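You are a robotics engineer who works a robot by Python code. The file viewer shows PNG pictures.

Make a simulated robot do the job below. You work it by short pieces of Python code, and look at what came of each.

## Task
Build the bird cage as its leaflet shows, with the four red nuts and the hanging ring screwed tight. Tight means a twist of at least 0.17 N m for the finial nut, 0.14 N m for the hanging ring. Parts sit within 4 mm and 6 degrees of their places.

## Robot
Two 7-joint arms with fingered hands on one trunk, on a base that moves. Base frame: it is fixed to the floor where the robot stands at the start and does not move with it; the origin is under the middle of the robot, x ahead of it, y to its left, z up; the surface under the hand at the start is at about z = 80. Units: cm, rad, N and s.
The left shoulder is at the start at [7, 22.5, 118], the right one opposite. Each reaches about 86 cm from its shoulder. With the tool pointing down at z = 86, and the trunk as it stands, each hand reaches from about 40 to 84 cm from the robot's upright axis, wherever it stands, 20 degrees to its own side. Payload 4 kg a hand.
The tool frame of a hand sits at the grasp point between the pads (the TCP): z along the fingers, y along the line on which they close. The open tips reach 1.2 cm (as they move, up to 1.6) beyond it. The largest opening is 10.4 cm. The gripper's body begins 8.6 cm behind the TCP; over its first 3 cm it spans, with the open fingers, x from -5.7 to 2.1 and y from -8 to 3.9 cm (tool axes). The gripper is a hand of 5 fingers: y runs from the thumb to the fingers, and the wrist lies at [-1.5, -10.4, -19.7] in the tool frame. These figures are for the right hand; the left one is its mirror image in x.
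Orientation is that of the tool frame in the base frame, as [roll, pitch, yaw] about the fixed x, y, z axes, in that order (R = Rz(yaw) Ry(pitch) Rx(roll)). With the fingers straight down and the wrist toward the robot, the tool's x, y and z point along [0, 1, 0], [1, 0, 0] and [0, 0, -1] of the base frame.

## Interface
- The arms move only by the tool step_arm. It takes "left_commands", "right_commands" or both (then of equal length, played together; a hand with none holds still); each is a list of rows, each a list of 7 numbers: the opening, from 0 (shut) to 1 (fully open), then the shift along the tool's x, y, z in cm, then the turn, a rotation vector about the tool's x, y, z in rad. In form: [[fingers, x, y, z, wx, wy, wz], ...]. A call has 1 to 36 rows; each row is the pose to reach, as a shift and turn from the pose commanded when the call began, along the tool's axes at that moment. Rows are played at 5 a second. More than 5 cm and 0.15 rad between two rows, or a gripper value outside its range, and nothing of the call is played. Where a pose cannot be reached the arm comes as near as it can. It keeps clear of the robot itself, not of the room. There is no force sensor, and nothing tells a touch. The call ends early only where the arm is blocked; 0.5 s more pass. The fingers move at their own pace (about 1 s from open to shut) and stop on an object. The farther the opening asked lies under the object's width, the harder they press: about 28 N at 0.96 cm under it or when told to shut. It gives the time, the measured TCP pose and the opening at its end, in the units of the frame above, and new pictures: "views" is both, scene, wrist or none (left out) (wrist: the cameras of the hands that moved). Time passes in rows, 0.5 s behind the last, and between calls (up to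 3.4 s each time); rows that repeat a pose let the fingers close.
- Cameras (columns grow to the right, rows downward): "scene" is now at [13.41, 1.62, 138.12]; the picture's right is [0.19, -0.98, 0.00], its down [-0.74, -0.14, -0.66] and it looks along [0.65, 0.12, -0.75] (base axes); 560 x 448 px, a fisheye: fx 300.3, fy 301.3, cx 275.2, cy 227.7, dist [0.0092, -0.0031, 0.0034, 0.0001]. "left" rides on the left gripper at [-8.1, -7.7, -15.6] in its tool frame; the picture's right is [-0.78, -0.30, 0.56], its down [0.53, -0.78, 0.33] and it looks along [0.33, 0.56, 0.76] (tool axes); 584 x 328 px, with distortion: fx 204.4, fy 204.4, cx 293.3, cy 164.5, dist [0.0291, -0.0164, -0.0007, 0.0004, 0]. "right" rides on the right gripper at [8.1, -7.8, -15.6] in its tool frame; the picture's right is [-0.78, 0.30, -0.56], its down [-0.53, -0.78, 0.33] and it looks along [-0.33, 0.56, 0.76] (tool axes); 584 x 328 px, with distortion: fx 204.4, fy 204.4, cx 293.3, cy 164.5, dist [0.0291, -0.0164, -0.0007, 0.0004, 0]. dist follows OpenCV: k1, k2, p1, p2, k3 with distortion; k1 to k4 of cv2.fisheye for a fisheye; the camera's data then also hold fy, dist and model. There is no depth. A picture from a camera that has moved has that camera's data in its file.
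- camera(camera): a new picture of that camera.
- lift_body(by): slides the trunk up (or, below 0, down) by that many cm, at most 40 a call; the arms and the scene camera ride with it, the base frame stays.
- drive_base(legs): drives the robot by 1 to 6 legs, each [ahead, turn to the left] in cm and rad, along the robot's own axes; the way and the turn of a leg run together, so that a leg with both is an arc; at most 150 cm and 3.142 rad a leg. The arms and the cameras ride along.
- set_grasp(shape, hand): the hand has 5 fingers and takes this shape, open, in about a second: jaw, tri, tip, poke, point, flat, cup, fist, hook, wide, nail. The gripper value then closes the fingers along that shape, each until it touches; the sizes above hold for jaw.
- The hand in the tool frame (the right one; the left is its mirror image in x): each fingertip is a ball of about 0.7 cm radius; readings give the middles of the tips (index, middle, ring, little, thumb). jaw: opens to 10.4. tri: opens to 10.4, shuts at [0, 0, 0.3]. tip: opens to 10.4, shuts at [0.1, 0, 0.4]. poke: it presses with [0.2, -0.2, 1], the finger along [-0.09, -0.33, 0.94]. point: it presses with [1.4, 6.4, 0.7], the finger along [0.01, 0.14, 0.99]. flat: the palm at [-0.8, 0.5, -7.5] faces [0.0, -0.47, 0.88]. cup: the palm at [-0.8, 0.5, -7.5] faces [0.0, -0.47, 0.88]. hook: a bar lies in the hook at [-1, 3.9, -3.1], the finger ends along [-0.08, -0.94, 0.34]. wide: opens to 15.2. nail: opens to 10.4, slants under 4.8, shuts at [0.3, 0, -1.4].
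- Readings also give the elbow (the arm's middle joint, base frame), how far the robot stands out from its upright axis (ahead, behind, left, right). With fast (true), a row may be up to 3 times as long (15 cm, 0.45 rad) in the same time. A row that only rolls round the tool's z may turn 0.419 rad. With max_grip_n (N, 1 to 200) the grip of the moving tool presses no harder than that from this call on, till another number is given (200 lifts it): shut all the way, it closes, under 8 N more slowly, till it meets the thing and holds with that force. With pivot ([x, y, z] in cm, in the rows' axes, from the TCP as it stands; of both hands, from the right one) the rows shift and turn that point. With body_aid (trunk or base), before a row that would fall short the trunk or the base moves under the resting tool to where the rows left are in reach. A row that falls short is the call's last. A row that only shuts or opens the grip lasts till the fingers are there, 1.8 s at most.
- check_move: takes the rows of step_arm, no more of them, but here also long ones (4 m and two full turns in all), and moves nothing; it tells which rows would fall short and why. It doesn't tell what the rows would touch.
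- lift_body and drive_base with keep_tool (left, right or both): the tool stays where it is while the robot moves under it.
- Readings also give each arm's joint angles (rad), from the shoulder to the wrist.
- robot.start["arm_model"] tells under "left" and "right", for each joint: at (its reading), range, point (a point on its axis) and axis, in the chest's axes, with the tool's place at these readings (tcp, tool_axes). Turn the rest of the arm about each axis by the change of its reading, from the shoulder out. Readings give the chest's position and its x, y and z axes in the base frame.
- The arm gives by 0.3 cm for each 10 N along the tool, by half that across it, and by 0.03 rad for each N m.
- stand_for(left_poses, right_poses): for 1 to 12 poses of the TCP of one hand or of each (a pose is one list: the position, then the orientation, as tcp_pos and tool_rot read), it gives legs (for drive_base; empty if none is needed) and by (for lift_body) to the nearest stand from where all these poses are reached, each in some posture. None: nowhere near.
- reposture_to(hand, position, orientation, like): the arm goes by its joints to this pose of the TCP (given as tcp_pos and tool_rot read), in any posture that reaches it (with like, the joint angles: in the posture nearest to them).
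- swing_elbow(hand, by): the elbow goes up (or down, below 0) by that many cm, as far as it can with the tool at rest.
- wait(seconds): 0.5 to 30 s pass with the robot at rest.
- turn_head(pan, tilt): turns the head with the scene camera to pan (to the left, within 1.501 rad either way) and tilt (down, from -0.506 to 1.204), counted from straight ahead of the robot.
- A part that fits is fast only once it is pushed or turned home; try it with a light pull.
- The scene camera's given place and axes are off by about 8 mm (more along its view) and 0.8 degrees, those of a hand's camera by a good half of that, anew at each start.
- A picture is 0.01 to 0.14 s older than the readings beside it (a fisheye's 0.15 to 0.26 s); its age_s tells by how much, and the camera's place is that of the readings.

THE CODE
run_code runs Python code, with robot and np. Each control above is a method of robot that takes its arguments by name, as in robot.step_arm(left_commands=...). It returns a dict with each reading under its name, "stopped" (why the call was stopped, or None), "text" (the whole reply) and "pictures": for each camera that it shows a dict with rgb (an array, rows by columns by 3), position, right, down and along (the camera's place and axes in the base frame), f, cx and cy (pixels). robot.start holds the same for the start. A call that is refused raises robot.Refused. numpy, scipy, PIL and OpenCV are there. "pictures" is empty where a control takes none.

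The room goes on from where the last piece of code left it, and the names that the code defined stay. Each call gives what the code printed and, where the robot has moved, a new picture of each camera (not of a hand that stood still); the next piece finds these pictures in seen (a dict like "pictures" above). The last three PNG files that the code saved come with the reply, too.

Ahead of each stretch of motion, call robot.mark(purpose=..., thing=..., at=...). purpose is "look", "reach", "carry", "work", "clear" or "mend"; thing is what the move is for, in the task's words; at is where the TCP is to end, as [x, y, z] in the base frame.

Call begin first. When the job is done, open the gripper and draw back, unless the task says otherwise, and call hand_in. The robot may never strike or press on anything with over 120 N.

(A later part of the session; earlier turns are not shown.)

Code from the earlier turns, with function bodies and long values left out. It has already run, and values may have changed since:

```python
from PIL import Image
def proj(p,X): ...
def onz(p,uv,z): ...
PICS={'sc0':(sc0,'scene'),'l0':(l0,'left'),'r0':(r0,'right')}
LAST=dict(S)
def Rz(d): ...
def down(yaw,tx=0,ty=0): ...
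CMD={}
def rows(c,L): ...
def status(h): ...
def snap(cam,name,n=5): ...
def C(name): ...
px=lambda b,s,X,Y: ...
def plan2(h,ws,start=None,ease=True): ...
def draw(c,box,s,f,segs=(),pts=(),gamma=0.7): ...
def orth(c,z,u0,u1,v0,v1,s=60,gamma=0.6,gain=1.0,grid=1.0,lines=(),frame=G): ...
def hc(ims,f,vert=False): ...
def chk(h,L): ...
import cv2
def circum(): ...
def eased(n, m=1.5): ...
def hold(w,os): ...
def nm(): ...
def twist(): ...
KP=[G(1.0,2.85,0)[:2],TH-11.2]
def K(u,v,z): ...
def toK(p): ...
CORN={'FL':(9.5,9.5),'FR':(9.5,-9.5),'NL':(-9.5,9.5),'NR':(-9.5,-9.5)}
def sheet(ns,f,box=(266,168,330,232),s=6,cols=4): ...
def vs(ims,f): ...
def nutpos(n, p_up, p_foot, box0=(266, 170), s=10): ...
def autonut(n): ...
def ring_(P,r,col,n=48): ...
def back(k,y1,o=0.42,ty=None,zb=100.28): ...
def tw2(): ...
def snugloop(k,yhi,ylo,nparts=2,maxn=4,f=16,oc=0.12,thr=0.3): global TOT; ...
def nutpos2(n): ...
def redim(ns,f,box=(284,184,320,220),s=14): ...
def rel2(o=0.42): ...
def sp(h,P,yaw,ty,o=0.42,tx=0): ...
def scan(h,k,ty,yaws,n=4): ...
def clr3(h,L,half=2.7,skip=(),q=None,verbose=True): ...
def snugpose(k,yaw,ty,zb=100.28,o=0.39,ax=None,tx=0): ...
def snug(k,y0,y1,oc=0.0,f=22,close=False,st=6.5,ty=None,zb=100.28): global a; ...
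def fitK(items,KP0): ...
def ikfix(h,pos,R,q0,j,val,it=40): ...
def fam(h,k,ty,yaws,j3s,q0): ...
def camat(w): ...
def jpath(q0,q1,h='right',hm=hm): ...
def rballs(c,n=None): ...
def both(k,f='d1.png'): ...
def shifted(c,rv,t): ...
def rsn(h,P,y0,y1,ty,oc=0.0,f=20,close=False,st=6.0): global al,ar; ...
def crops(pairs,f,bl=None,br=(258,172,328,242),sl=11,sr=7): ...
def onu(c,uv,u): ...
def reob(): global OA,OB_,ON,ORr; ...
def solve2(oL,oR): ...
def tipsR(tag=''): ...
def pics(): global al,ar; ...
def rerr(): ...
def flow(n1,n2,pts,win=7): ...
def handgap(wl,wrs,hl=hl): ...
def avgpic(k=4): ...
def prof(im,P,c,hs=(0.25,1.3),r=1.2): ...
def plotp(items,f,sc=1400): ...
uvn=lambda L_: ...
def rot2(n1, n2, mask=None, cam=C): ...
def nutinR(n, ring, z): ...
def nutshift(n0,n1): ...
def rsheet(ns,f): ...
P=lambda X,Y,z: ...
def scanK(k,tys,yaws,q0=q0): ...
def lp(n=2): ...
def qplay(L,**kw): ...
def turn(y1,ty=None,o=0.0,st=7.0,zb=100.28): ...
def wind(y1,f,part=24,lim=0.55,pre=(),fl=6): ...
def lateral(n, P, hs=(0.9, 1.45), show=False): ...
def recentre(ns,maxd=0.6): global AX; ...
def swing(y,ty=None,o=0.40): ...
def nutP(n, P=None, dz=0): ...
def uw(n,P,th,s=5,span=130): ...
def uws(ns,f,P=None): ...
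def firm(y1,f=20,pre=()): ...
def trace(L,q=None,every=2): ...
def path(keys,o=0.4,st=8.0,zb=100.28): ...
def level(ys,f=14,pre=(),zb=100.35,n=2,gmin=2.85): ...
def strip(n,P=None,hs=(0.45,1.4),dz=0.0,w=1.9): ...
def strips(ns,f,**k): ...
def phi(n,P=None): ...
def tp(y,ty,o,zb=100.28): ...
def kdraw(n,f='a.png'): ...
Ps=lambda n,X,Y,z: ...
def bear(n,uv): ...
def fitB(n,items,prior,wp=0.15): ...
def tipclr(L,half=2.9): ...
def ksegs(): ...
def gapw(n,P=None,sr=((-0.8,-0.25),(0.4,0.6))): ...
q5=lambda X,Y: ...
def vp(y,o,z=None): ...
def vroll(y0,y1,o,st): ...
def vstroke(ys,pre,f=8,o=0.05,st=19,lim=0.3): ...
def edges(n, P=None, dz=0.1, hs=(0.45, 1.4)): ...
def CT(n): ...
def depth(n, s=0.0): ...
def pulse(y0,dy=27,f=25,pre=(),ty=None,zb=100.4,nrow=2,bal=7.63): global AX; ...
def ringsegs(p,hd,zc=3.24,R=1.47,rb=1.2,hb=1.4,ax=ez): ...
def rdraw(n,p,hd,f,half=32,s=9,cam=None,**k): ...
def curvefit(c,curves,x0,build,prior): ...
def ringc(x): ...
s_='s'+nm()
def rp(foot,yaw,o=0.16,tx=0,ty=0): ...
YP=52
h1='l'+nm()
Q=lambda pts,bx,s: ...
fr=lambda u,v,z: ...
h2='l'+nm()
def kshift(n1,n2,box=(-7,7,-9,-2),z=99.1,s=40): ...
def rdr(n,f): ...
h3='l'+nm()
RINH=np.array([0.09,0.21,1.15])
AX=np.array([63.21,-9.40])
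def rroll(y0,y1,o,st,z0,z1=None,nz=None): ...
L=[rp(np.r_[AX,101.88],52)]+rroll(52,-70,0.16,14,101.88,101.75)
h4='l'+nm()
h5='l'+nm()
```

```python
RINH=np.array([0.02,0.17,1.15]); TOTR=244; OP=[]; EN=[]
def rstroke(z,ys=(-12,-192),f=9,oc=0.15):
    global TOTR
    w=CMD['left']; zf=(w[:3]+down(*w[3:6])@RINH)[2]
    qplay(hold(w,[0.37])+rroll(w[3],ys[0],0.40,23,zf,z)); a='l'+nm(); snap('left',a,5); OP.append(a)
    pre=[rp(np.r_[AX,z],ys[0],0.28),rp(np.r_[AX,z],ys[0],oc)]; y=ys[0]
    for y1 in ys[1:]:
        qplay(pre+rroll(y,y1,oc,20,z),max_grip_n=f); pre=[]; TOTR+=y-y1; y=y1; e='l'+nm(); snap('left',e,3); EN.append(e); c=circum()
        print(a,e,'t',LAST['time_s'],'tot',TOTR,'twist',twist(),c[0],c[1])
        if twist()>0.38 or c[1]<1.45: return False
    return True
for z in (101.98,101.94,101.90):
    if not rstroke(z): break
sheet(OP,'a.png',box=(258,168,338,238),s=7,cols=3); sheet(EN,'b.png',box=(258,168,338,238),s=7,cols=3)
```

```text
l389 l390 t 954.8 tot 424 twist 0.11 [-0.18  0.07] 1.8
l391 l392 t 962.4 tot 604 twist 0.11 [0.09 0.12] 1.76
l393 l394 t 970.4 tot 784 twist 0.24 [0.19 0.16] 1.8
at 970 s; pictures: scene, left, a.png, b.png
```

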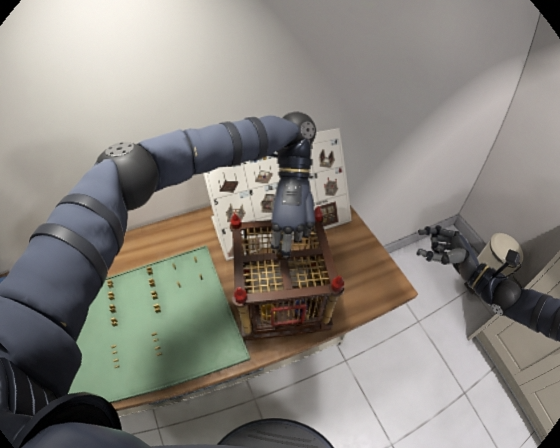

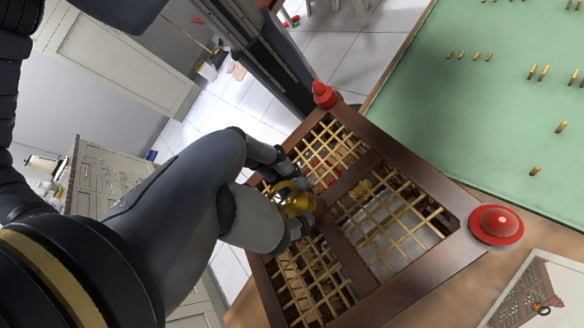

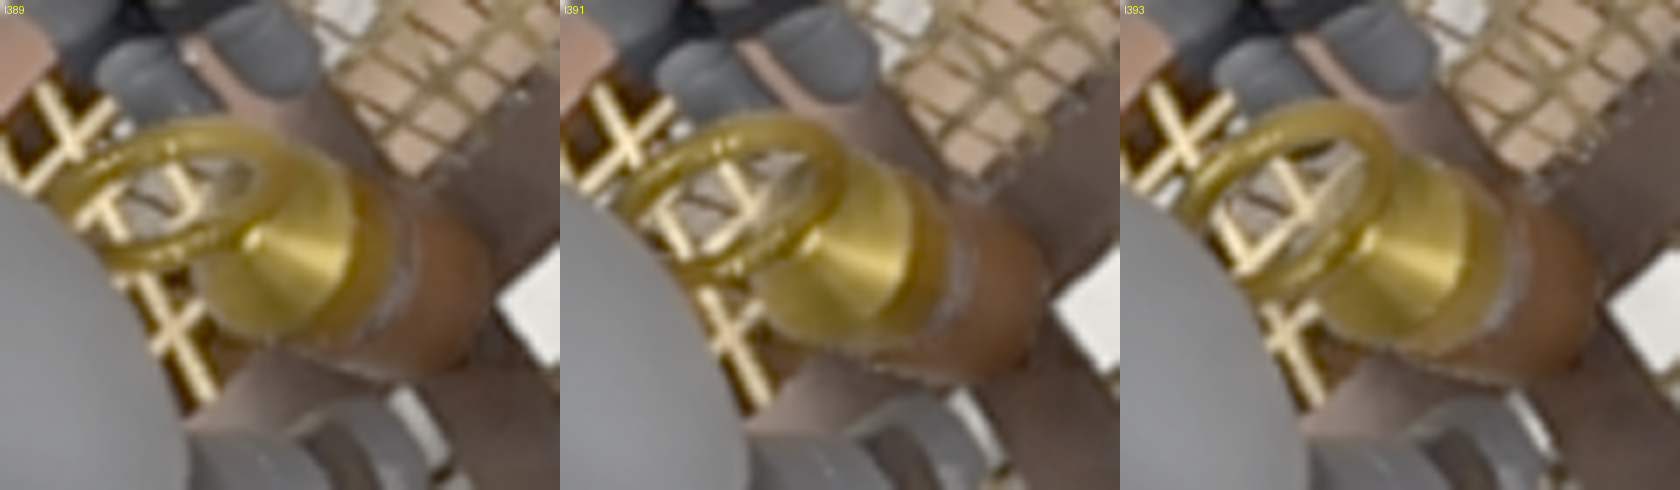

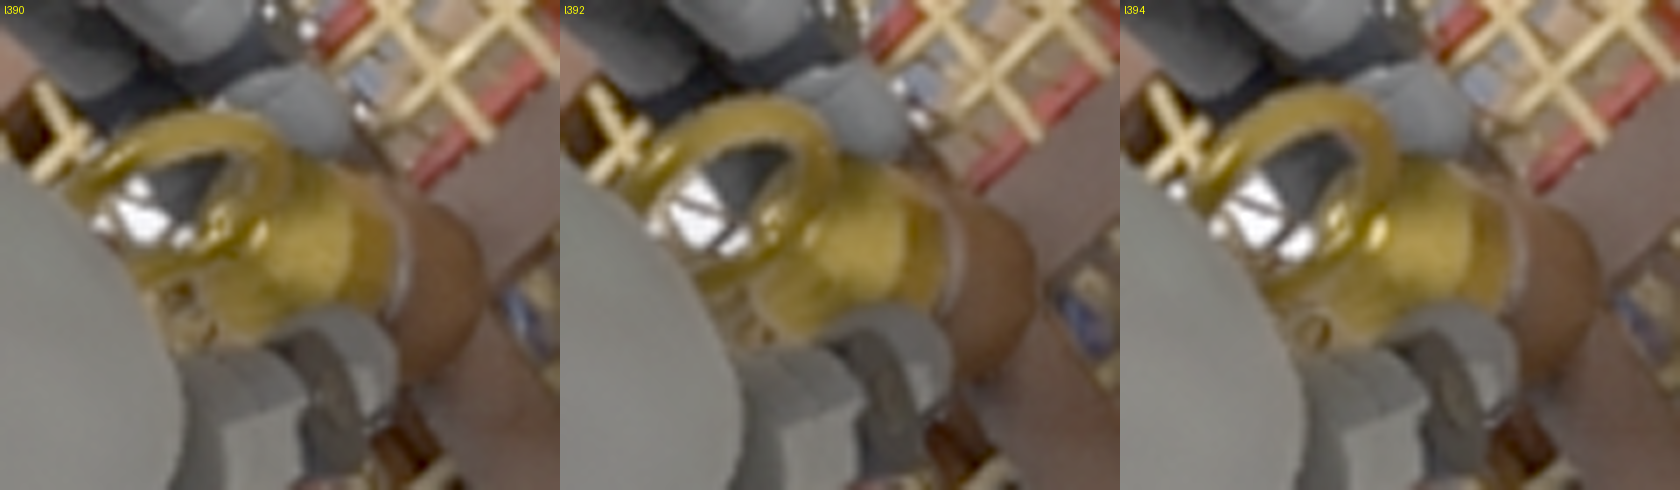

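```python
def tmatch(n1,n2,box,m=3,s=10):
    up=lambda n,bx:cv2.resize(PICS[n][0]['rgb'][bx[1]:bx[3],bx[0]:bx[2]].astype(np.float32),None,fx=s,fy=s,interpolation=cv2.INTER_CUBIC)
    A=up(n1,box); B=up(n2,(box[0]-m,box[1]-m,box[2]+m,box[3]+m)); r=cv2.matchTemplate(B,A,cv2.TM_CCOEFF_NORMED); y,x=np.unravel_index(r.argmax(),r.shape); return np.array([x/s-m,y/s-m,r.max()]).round(2)
for n in OP[1:]: print(n,'cone',tmatch(OP[0],n,(296,198,311,212)),'boss foot',tmatch(OP[0],n,(320,200,336,222)))
c=CT(OP[0]); print(proj(c,np.array([np.r_[AX,103],np.r_[AX,102]])))
def rdr2(n,f,zf,hd,box=(258,168,338,238)):
    segs=ringsegs(np.r_[AX,zf],hd,hb=0.96,rb=1.33,zc=3.26)
    for h_,r_ in ((101.42,1.3),(99.3,1.3)):
        Pp=[np.r_[AX+r_*np.array([np.cos(x),np.sin(x)]),h_] for x in np.linspace(0,2*np.pi,49)]; segs+=[(Pp[i],Pp[i+1],'lime') for i in range(0,48,2)]
    draw(CT(n),box,13,f,segs,(),gamma=0.7)
rdr2(OP[-1],'a.png',101.9,-12+88+24)
```

```text
l391 cone [-0.4   0.8   0.99] boss foot [-0.5  0.7  1. ]
l393 cone [-1.    1.    0.99] boss foot [-1.4  0.9  1. ]
[[296.26 202.09]
 [301.87 204.07]]
at 970 s; pictures: a.png
```

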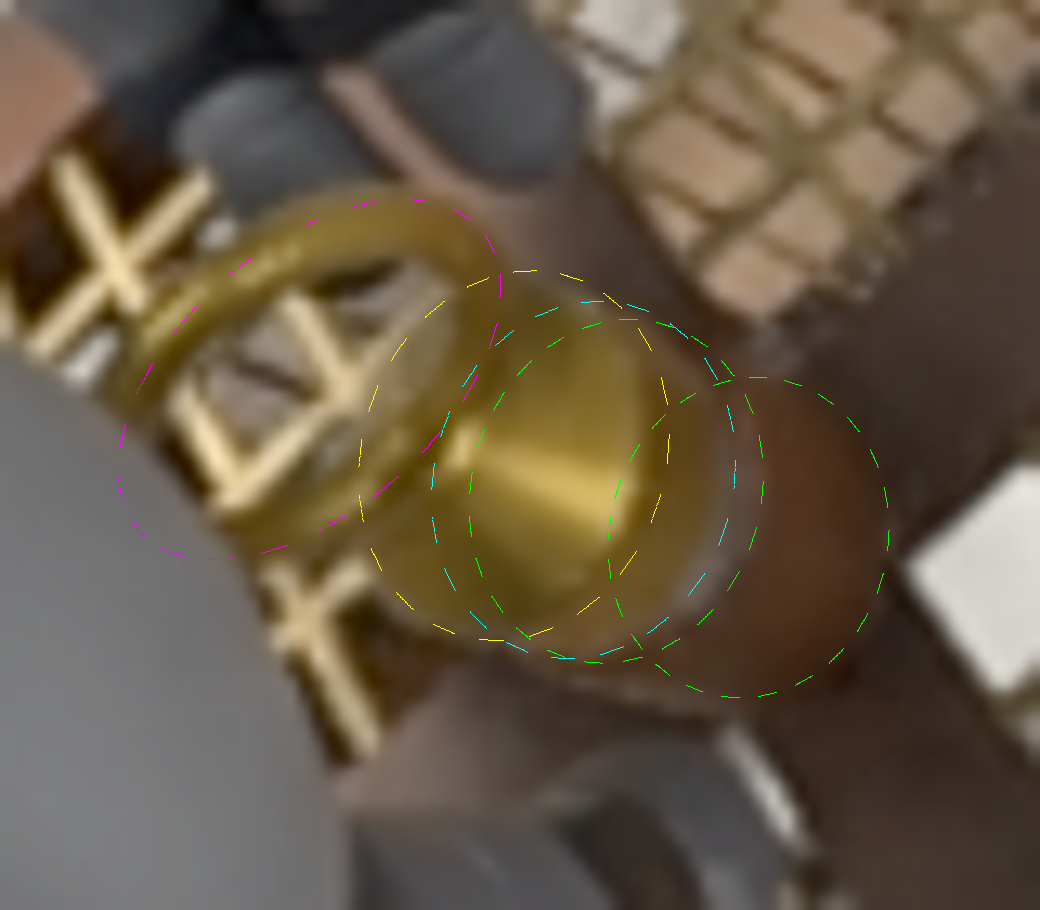

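```python
def trap(y0,y1,st):
    n=int(np.ceil(abs(y1-y0)/st+0.9)); v=np.ones(n); v[0]=v[-1]=0.55; return y0+(y1-y0)*np.cumsum(v)/v.sum()
def rlong(z,y0=52,y1=-194,f=9,oc=0.15,st=23.3):
    global TOTR
    w=CMD['left']; zf=(w[:3]+down(*w[3:6])@RINH)[2]; ys=trap(w[3],y0,st)
    L=hold(w,[0.38])+[rp(np.r_[AX,zf+(z-zf)*(i+1)/len(ys)],y,0.40) for i,y in enumerate(ys)]+[rp(np.r_[AX,z],y0,oc)]+[rp(np.r_[AX,z],y,oc) for y in trap(y0,y1,st)]
    qplay(L,max_grip_n=f); TOTR+=y0-y1; e='l'+nm(); snap('left',e,3); EN.append(e); c=circum()
    dc=tmatch(EN[2],e,(297,200,311,211),m=4); db=tmatch(EN[2],e,(320,198,336,220),m=4)
    print(e,'t',LAST['time_s'],'tot',TOTR,'twist',twist(),c[0],c[1],'cone',dc,'boss',db,'down',round(((dc-db)[:2]@np.array([5.6,2.0]))/35.4,2))
    return twist()<0.38 and c[1]>1.45
for z in (101.88,101.83,101.78):
    if not rlong(z): break
sheet(EN[-3:],'a.png',box=(258,168,338,238),s=7,cols=3)
```

```text
l395 t 979.3 tot 1030 twist 0.1 [0.01 0.23] 1.82 cone [1.   0.6  0.83] boss [-0.7  -0.6   0.84] down 0.34
l396 t 987.9 tot 1276 twist 0.15 [ 0.26 -0.  ] 1.8 cone [0.2  0.6  0.95] boss [-0.7  -0.2   0.91] down 0.19
l397 t 996.4 tot 1522 twist -0.07 [-0.28  0.1 ] 1.79 cone [ 2.1  -0.6   0.95] boss [ 0.1  -1.4   0.77] down 0.36
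at 996 s; pictures: scene, a.png
```

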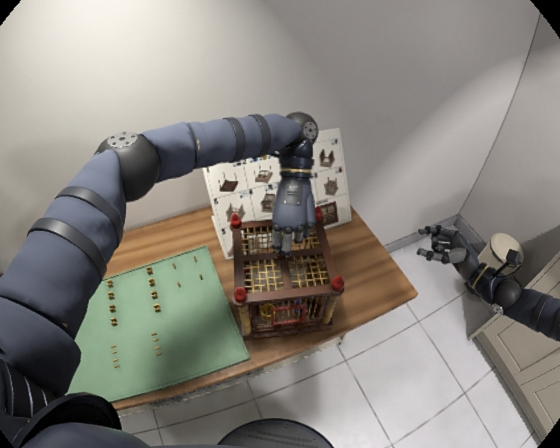

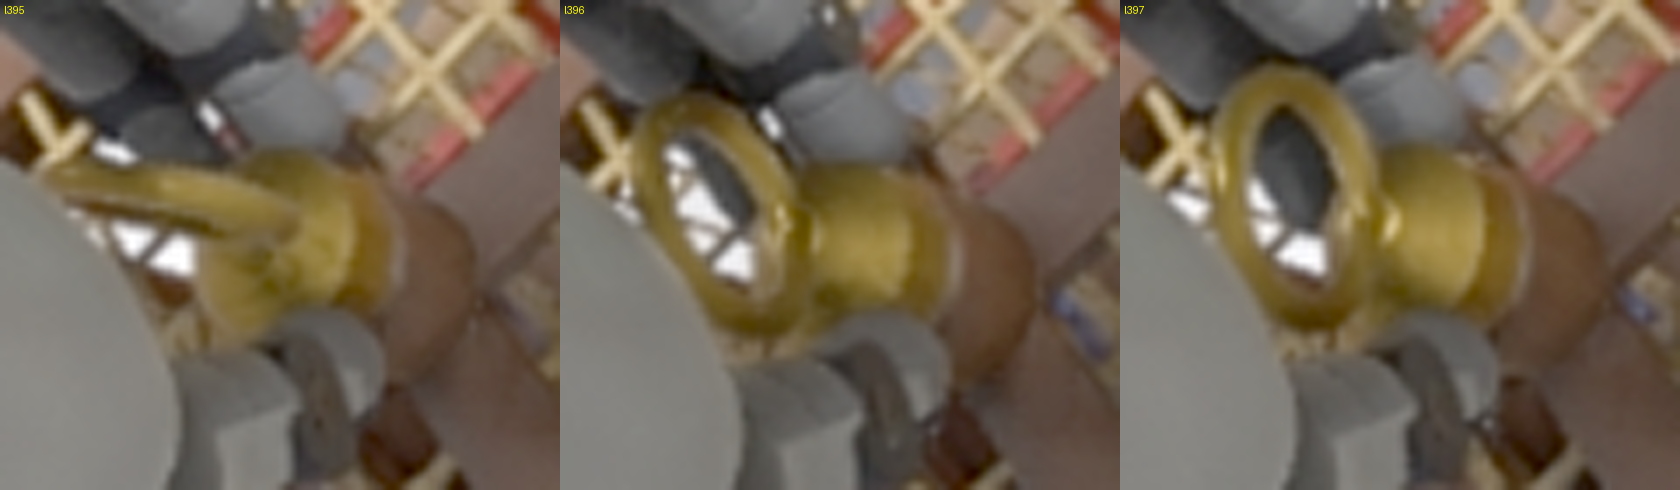

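```python
w=CMD['left']; z=101.75
qplay(hold(w,[0.38])+[rp(np.r_[AX,z],y,0.40) for y in trap(w[3],-12,23.3)]); a='l'+nm(); snap('left',a,8); OP.append(a)
dc=tmatch(OP[0],a,(299,200,311,212),m=4); db=tmatch(OP[0],a,(320,200,336,222),m=4); print(dc,db,((dc-db)[:2]@np.array([5.6,2.0]))/35.4)
rdr2(a,'a.png',101.8,-12+88+77); sheet([OP[0],OP[2],a],'b.png',box=(258,168,338,238),s=7,cols=3)
```

```text
[-0.9  0.6  1. ] [-2.5 -0.3  1. ] 0.30395480225988697
at 1001 s; pictures: scene, left, a.png, b.png
```

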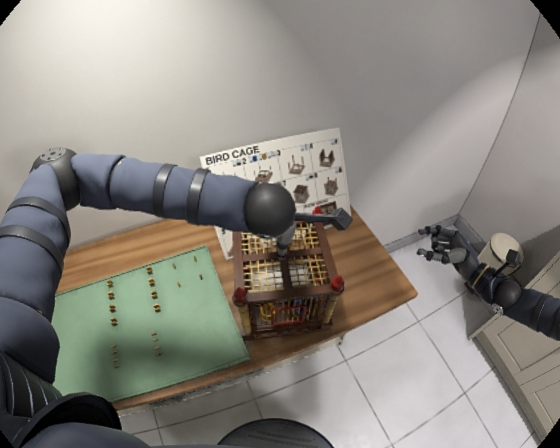

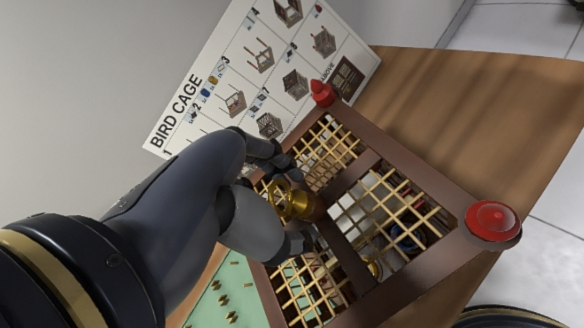

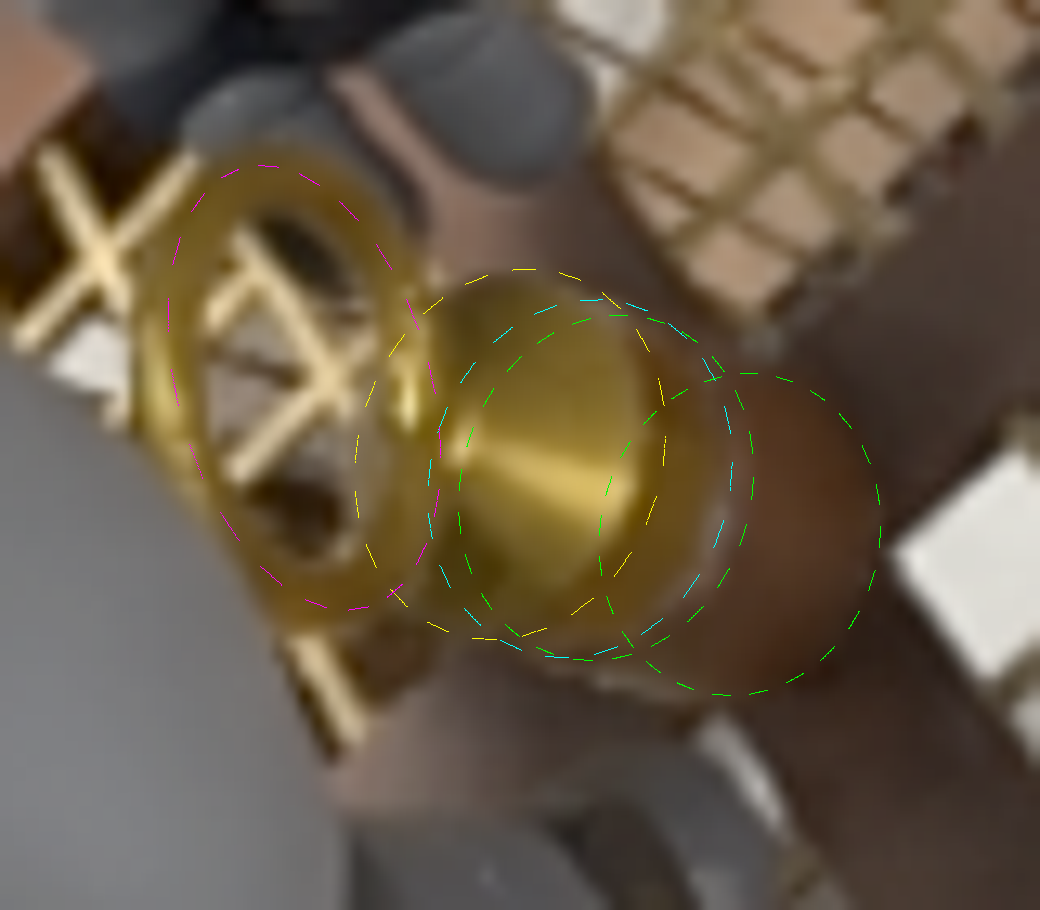

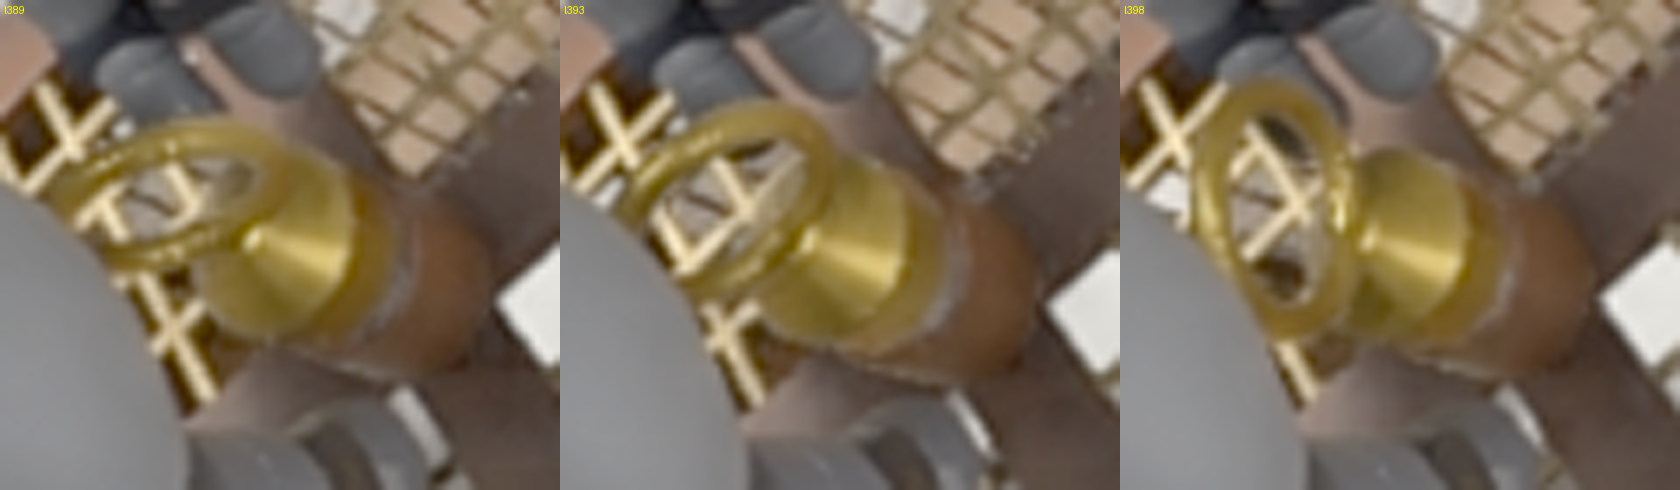

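```python
def rlong(z,y0=52,y1=-194,f=9,oc=0.15,st=23.3):
    global TOTR
    w=CMD['left']; zf=(w[:3]+down(*w[3:6])@RINH)[2]; ys=trap(w[3],y0,st)
    L=(hold(w,[0.38]) if w[6]<0.3 else [])+[rp(np.r_[AX,zf+(z-zf)*(i+1)/len(ys)],y,0.40) for i,y in enumerate(ys)]+[rp(np.r_[AX,z],y0,oc)]+[rp(np.r_[AX,z],y,oc) for y in trap(y0,y1,st)]
    qplay(L,max_grip_n=f); TOTR+=y0-y1; e='l'+nm(); snap('left',e,3); EN.append(e); c=circum()
    print(e,'t',LAST['time_s'],'tot',TOTR,'twist',twist(),c[0],c[1])
    return twist()<0.38 and c[1]>1.45
def rlook(z):
    w=CMD['left']; qplay(hold(w,[0.38])+[rp(np.r_[AX,z],y,0.40) for y in trap(w[3],-12,23.3)]); a='l'+nm(); snap('left',a,8); OP.append(a)
    dc=tmatch(OP[0],a,(299,200,311,212),m=5); db=tmatch(OP[0],a,(320,200,336,222),m=5); print(a,dc,db,'down',round(((dc-db)[:2]@np.array([5.6,2.0]))/35.4+(101.98-z)*0.22,2)); return a
for z in (101.70,101.64,101.58):
    if not rlong(z): break
a=rlook(101.54)
sheet(EN[-3:],'a.png',box=(258,168,338,238),s=7,cols=3); sheet([OP[0],OP[-2],a],'b.png',box=(280,180,336,230),s=10,cols=3)
```

```text
l399 t 1006.1 tot 1768 twist -0.08 [0.08 0.01] 1.64
l400 t 1014.1 tot 2014 twist -0.12 [0.03 0.06] 1.68
l401 t 1022.2 tot 2260 twist 0.03 [0.03 0.13] 1.63
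l402 [ 1.   -3.7   0.56] [-2.2   5.    0.17] down 0.11
at 1026 s; pictures: scene, a.png, b.png
```

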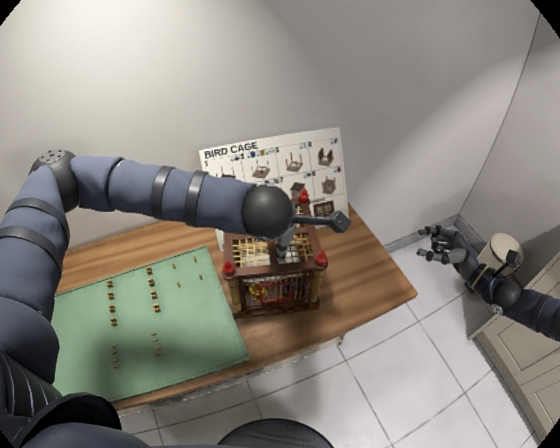

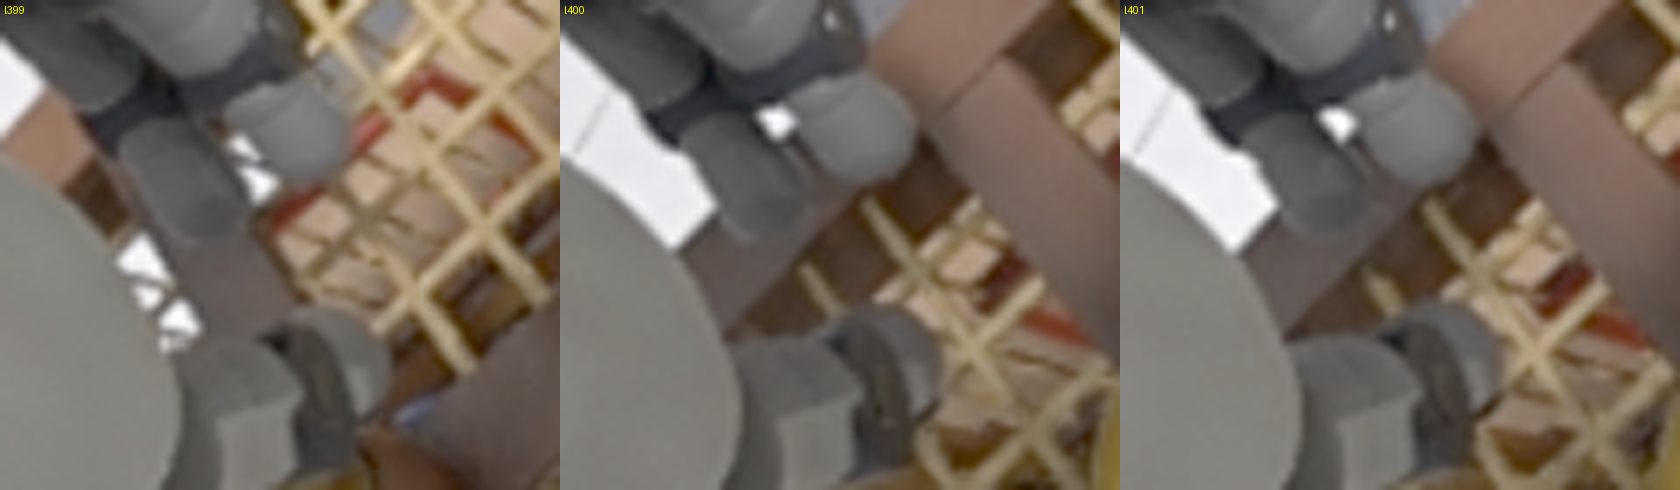

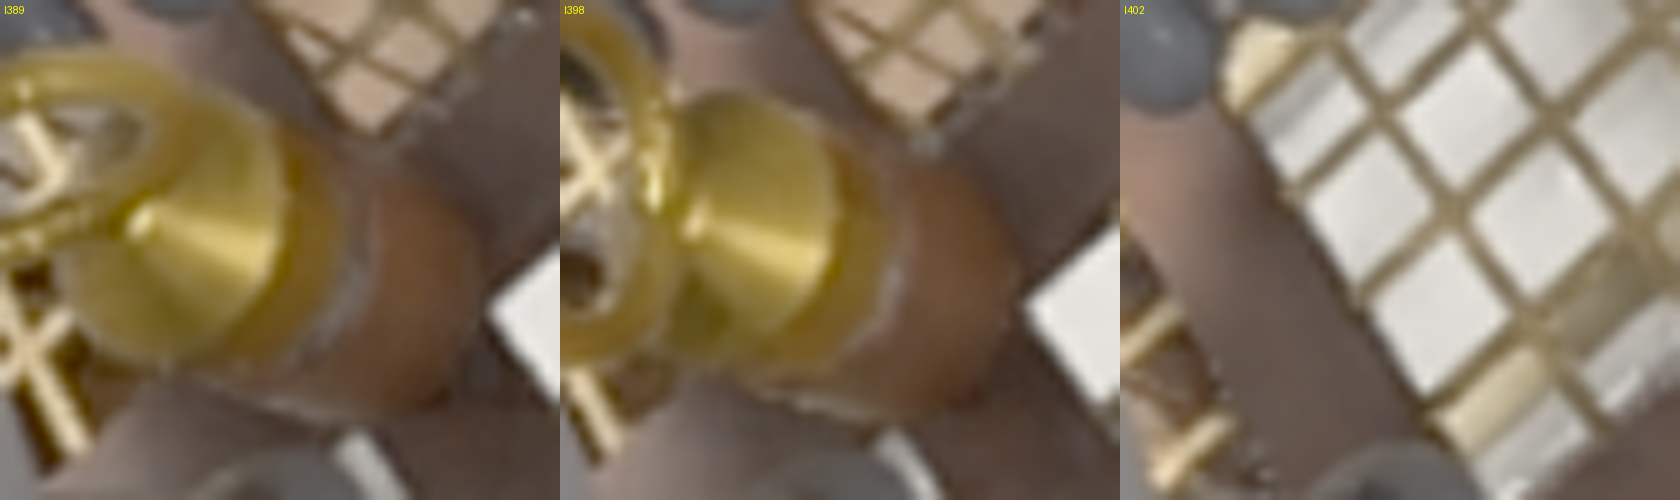

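```python
s1='s'+nm(); snap('scene',s1,8); a='l'+nm(); snap('left',a,8); ar='r'+nm(); snap('right',ar,8); print(s1,a,ar,s_)
hc([Image.fromarray(cv2.resize((255*(PICS[n][0]['rgb'][110:360,170:400]/255.)**0.8).astype(np.uint8),None,fx=4,fy=4,interpolation=cv2.INTER_CUBIC)) for n in (s_,s1)],'a.png')
Image.fromarray(cv2.resize((255*(PICS[a][0]['rgb']/255.)**0.7).astype(np.uint8),None,fx=2.6,fy=2.6,interpolation=cv2.INTER_CUBIC)).save('b.png')
Image.fromarray(cv2.resize((255*(PICS[ar][0]['rgb']/255.)**0.7).astype(np.uint8),None,fx=2.6,fy=2.6,interpolation=cv2.INTER_CUBIC)).save('c.png')
```

```text
s403 l404 r405 s383
at 1026 s; pictures: a.png, b.png, c.png
```

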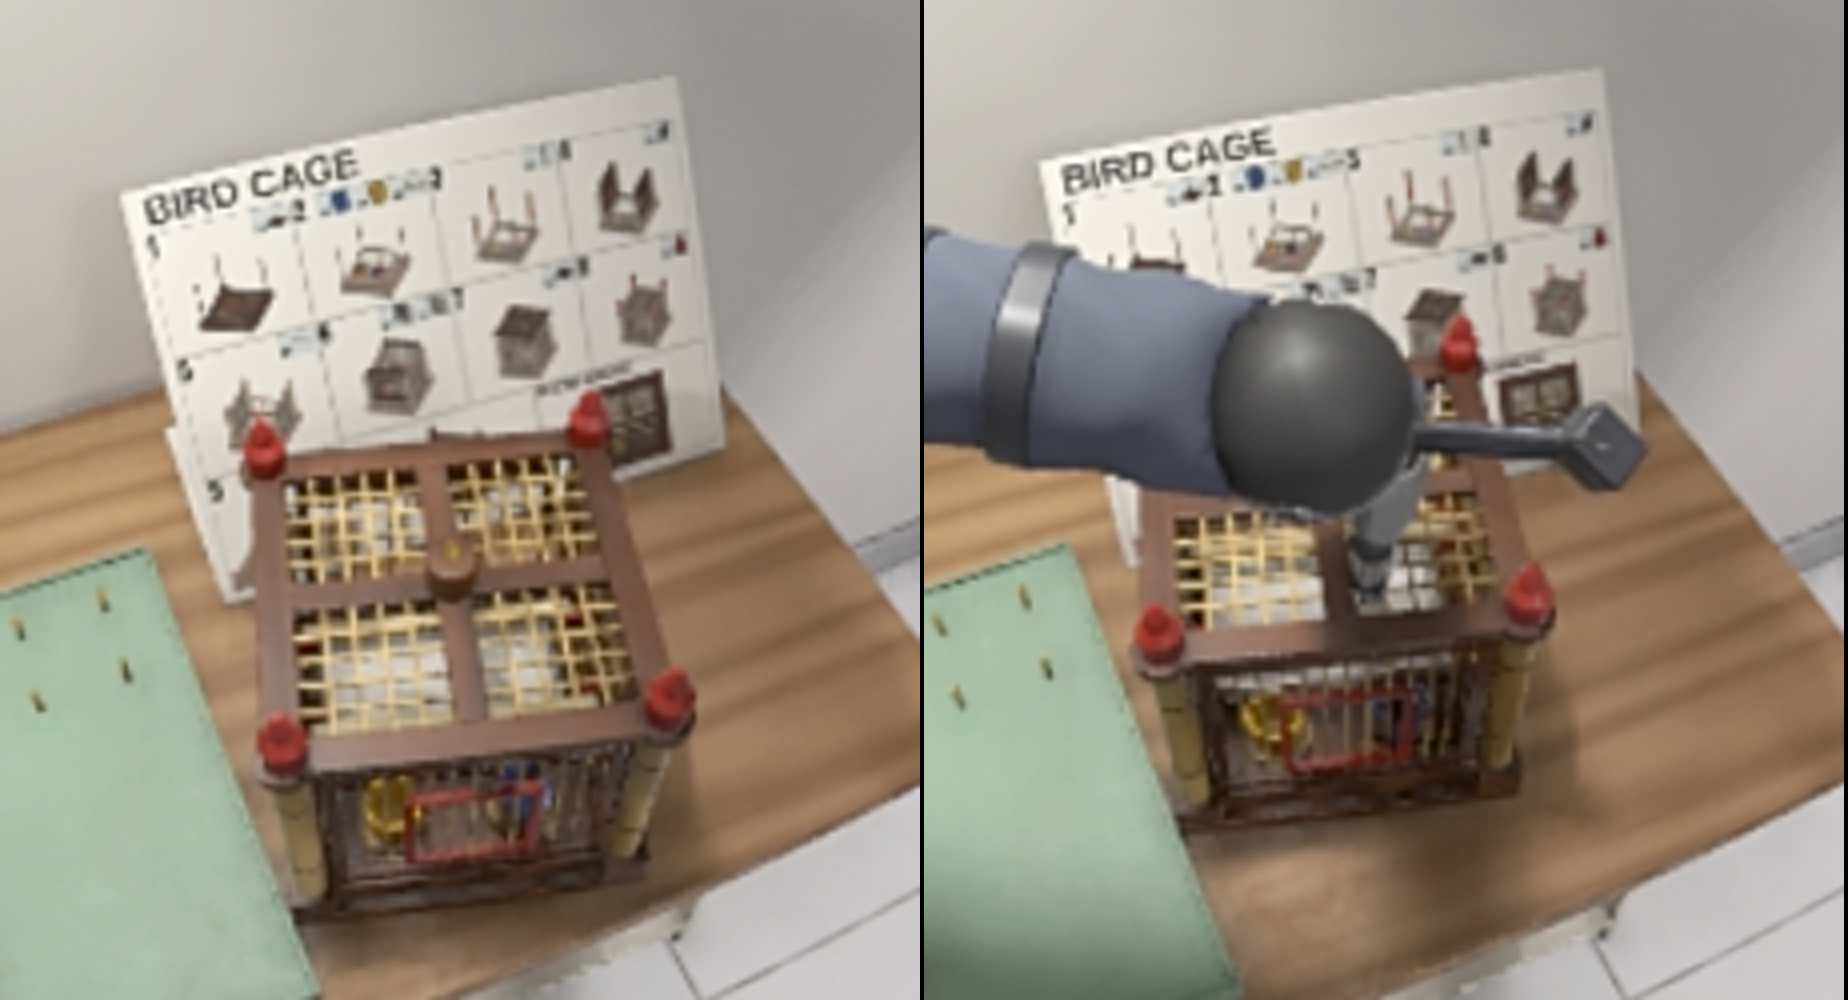

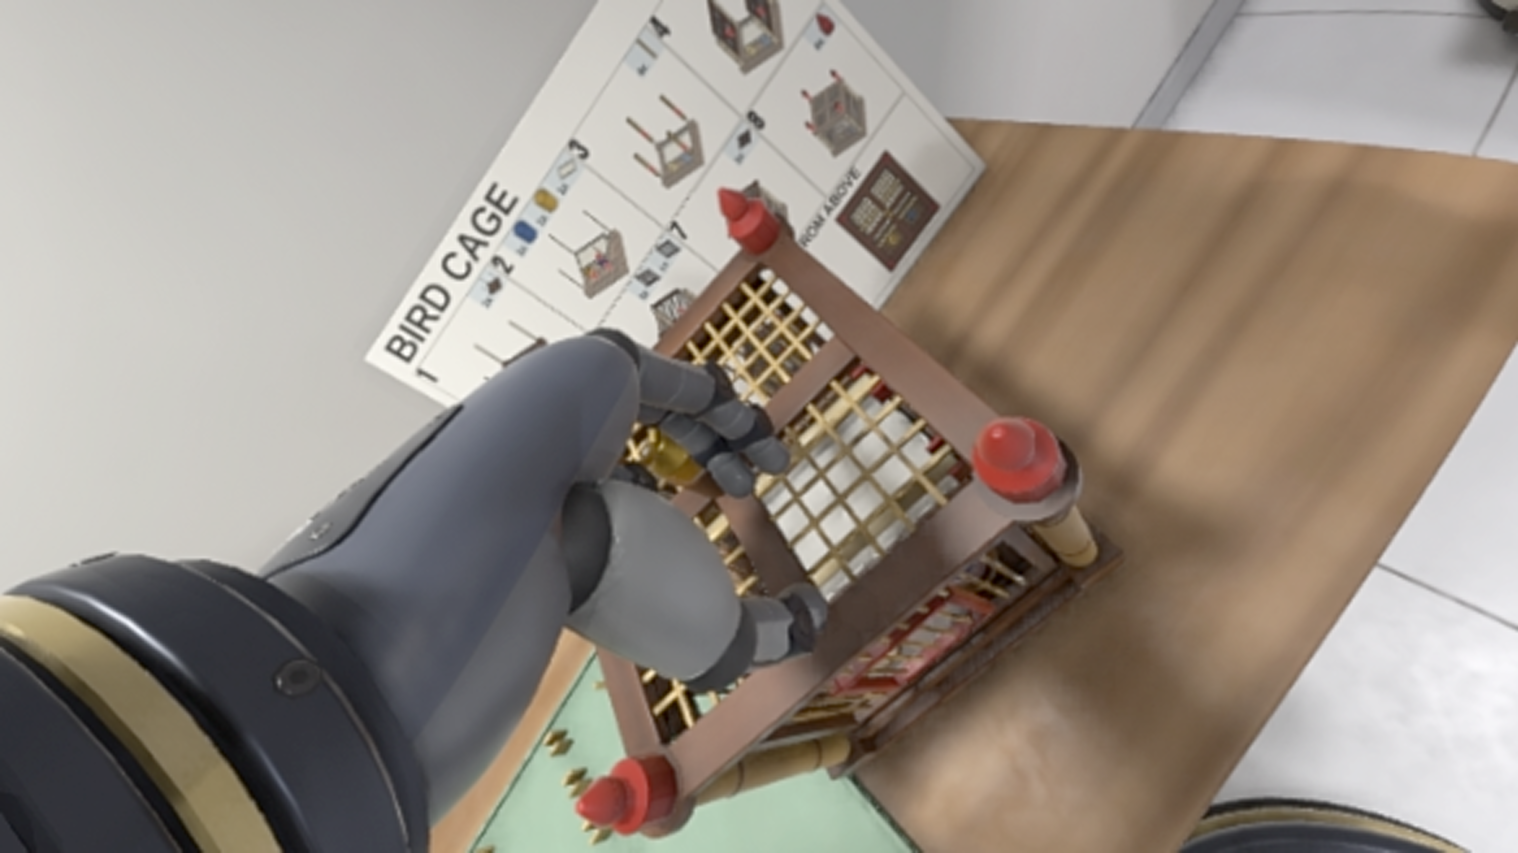

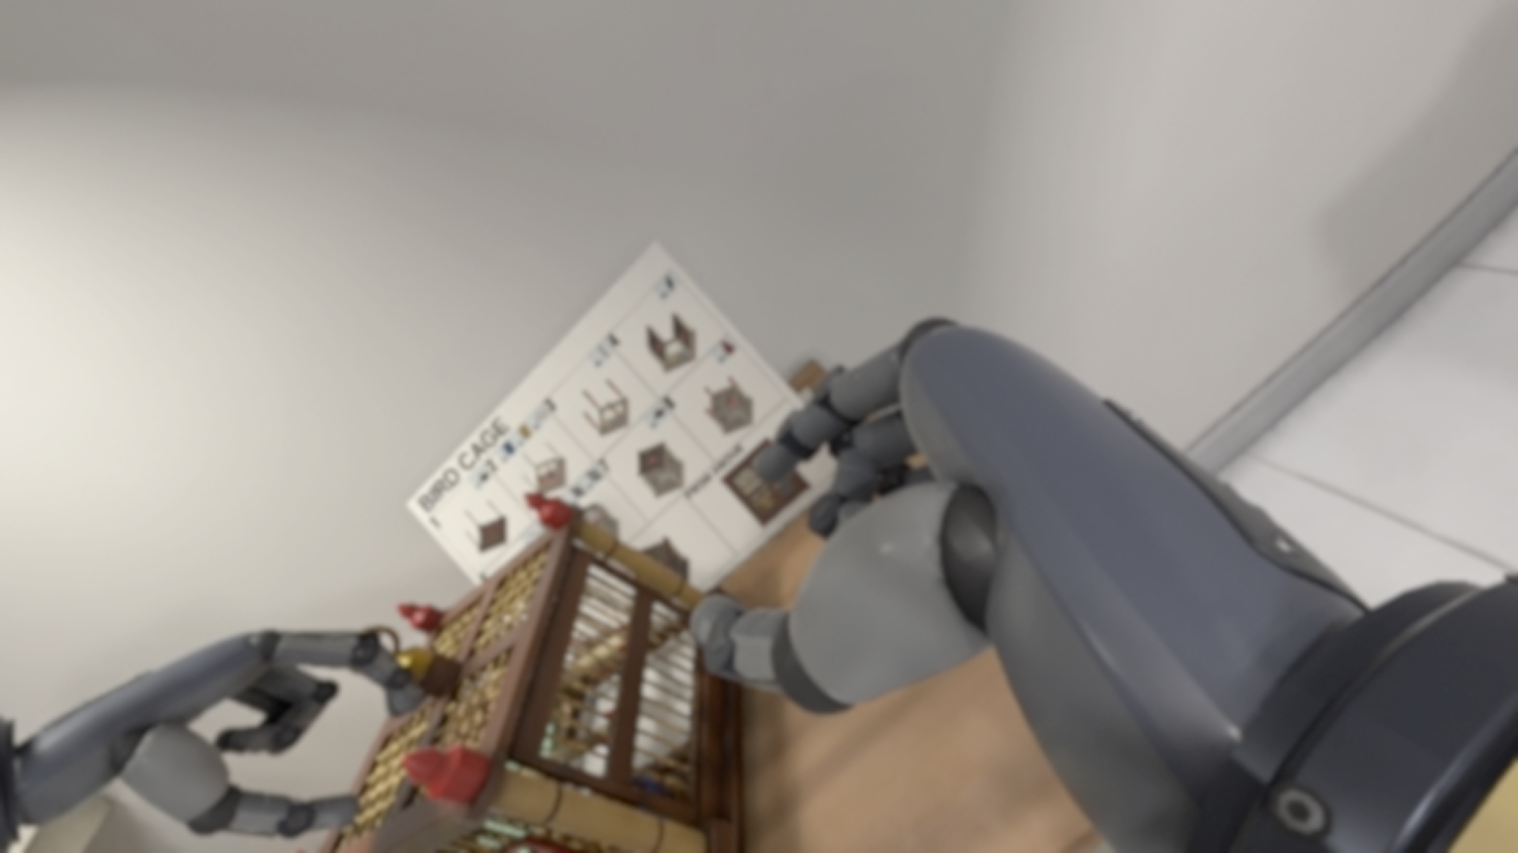

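```python
P4=lambda n,X,Y,z:onz(C(n),px((170,110),4,X,Y),z)
print('leaflet top corners before',P4(s_,121,191,106.7),P4(s_,677,76,106.7),'after',P4(s1,1039-924,160,106.7),P4(s1,1603-924,68,106.7))
print('bottom left before',P4(s_,227,603,80.1),'after',P4(s1,1127-924,564,80.1))
PL=lambda X,Y,z:onz(CT(a),px((0,0),2.6,X,Y),z)
print([PL(*p,103.3).round(2) for p in ((720,191),(992,437),(577,808))])
fitK([(CORN['FR'],PL(720,191,103.3),1),(CORN['NR'],PL(992,437,103.3),1),(CORN['NL'],PL(577,808,103.3),1)],[69,-5,2]); reob()
kl=[(K(u,-11,99.3),K(u,11,99.3),'cyan') for u in (-10.4,-8.6,-0.88,0.88,8.6,10.4)]+[(K(-11,v,99.3),K(11,v,99.3),'cyan') for v in (-10.4,-8.6,-0.88,0.88,8.6,10.4)]
orth(CT(a),99.3,-12,12,-12,12,s=36,frame=K,lines=kl).save('a.png')
Image.fromarray(cv2.resize((255*(PICS[a][0]['rgb'][145:215,225:305]/255.)**0.6).astype(np.uint8),None,fx=12,fy=12,interpolation=cv2.INTER_CUBIC)).save('b.png')
print(CMD['left'],toK(CMD['left'][:3]))
```

```text
leaflet top corners before [ 91.51   8.96 106.7 ] [102.44 -31.41 106.7 ] after [ 94.53   9.55 106.7 ] [102.67 -31.56 106.7 ]
bottom left before [77.37  4.96 80.1 ] after [80.71  6.68 80.1 ]
[array([ 78.86, -16.62, 103.3 ]), array([ 60.08, -16.79, 103.3 ]), array([ 59.8 ,   2.03, 103.3 ])]
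[69.38 -7.26  0.66] [ 0.12 -0.03 -0.1  -0.08 -0.03  0.1 ]
[ 63.04  -9.38 102.69 -12.     0.     0.     0.4 ] [ -6.36  -2.06 102.69]
at 1026 s; pictures: a.png, b.png
```

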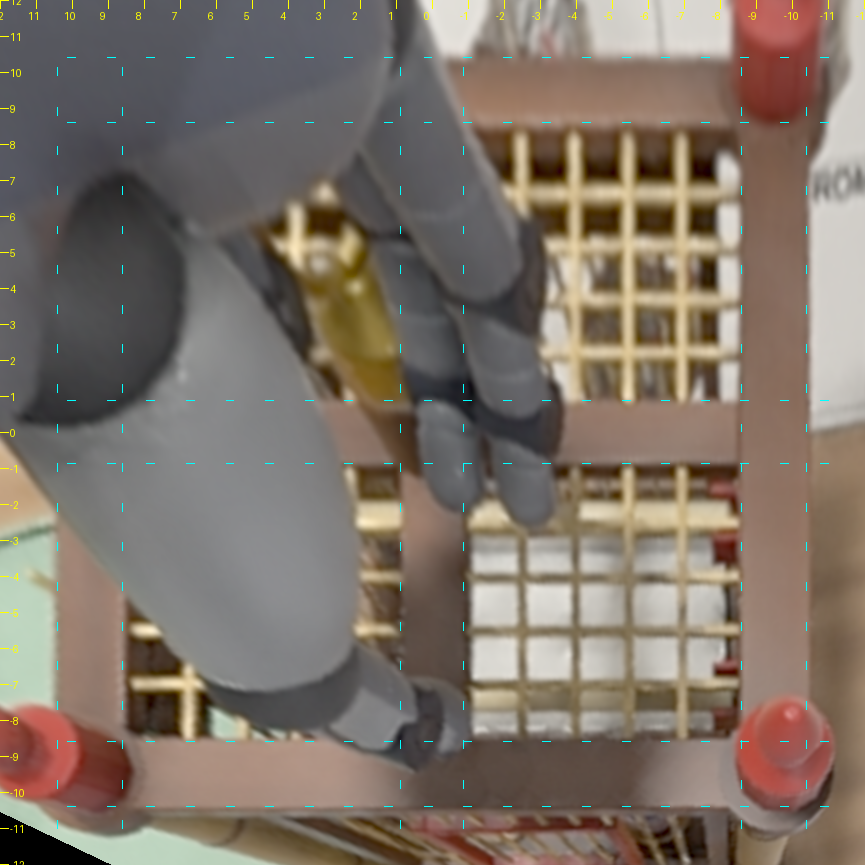

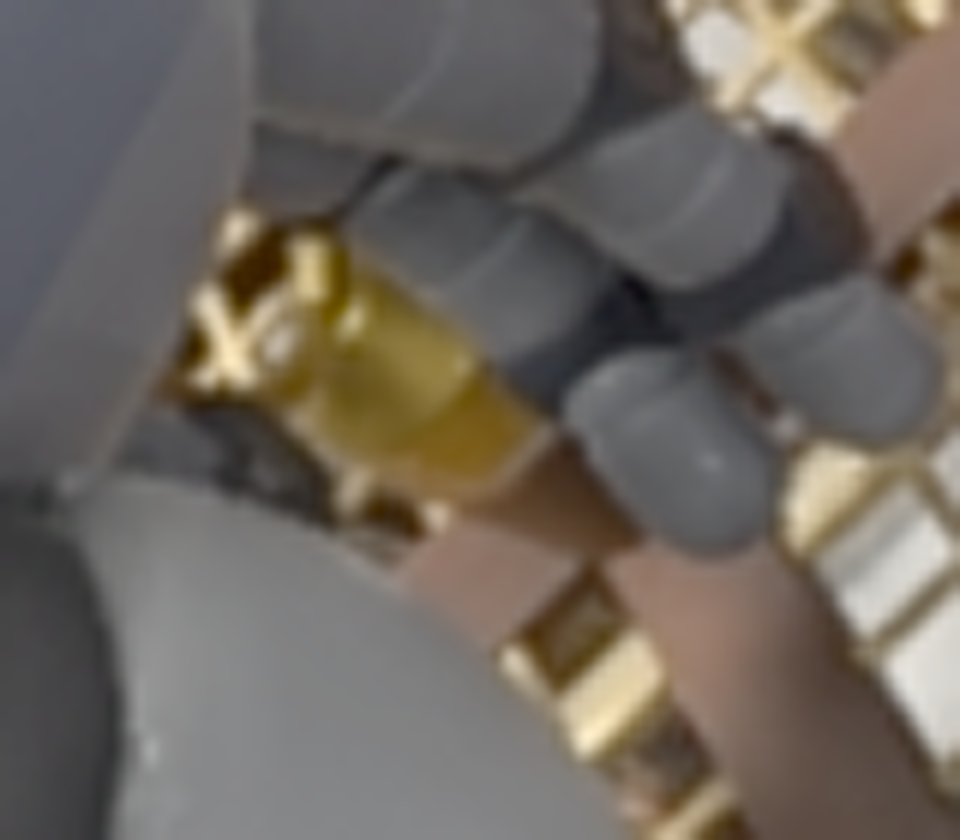

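```python
KP[0]=np.array(KP[0])+[-0.08,-0.08]; reob(); B0=K(0,0,0)[:2]; RINH=np.array([0.02,0.17,1.15])
w1=rp(np.r_[B0,107.3],-12,0.42)
L=plan2('left',[dict(d=[-0.9,-0.3,2],o=0.40,v=2),dict(d=[0.3,0.1,4.1],v=2.5),dict(p=w1[:3],o=0.42,v=3)]); print(len(L)); chk('left',L)
robot.mark(purpose='mend',thing='bird cage',at=[round(float(B0[0]),1),round(float(B0[1]),1),100.7])
qplay(L); status('left'); b='l'+nm(); snap('left',b,8); AX=B0.copy()
rdr2(b,'a.png',101.6,150,box=(280,175,360,245))
orth(CT(b),99.3,-12,12,-12,12,s=36,frame=K,lines=[(K(u,-11,99.3),K(u,11,99.3),'cyan') for u in (-10.4,-8.6,-0.88,0.88,8.6,10.4)]+[(K(-11,v,99.3),K(11,v,99.3),'cyan') for v in (-10.4,-8.6,-0.88,0.88,8.6,10.4)]).save('b.png')
```

```text
6
every row is in reach
left fingertips at the last pose, as now bent (base frame): [[71.7, -8.9, 108.0], [72.1, -7.1, 108.0], [69.0, -4.9, 114.0], [69.1, -3.8, 114.6], [66.4, -6.9, 108.1]]
left t 1027.1 cmd [ 69.13  -7.32 108.45 -12.     0.     0.     0.42] | err [-0.08 -0.17 -0.14] rot [ 0.2   0.11 -0.08] open 4.28 q [ 1.58  0.65 -1.68  1.91  0.9  -1.36  1.45] elb [56.87, 27.05, 131.22]
at 1027 s; pictures: scene, left, a.png, b.png
```

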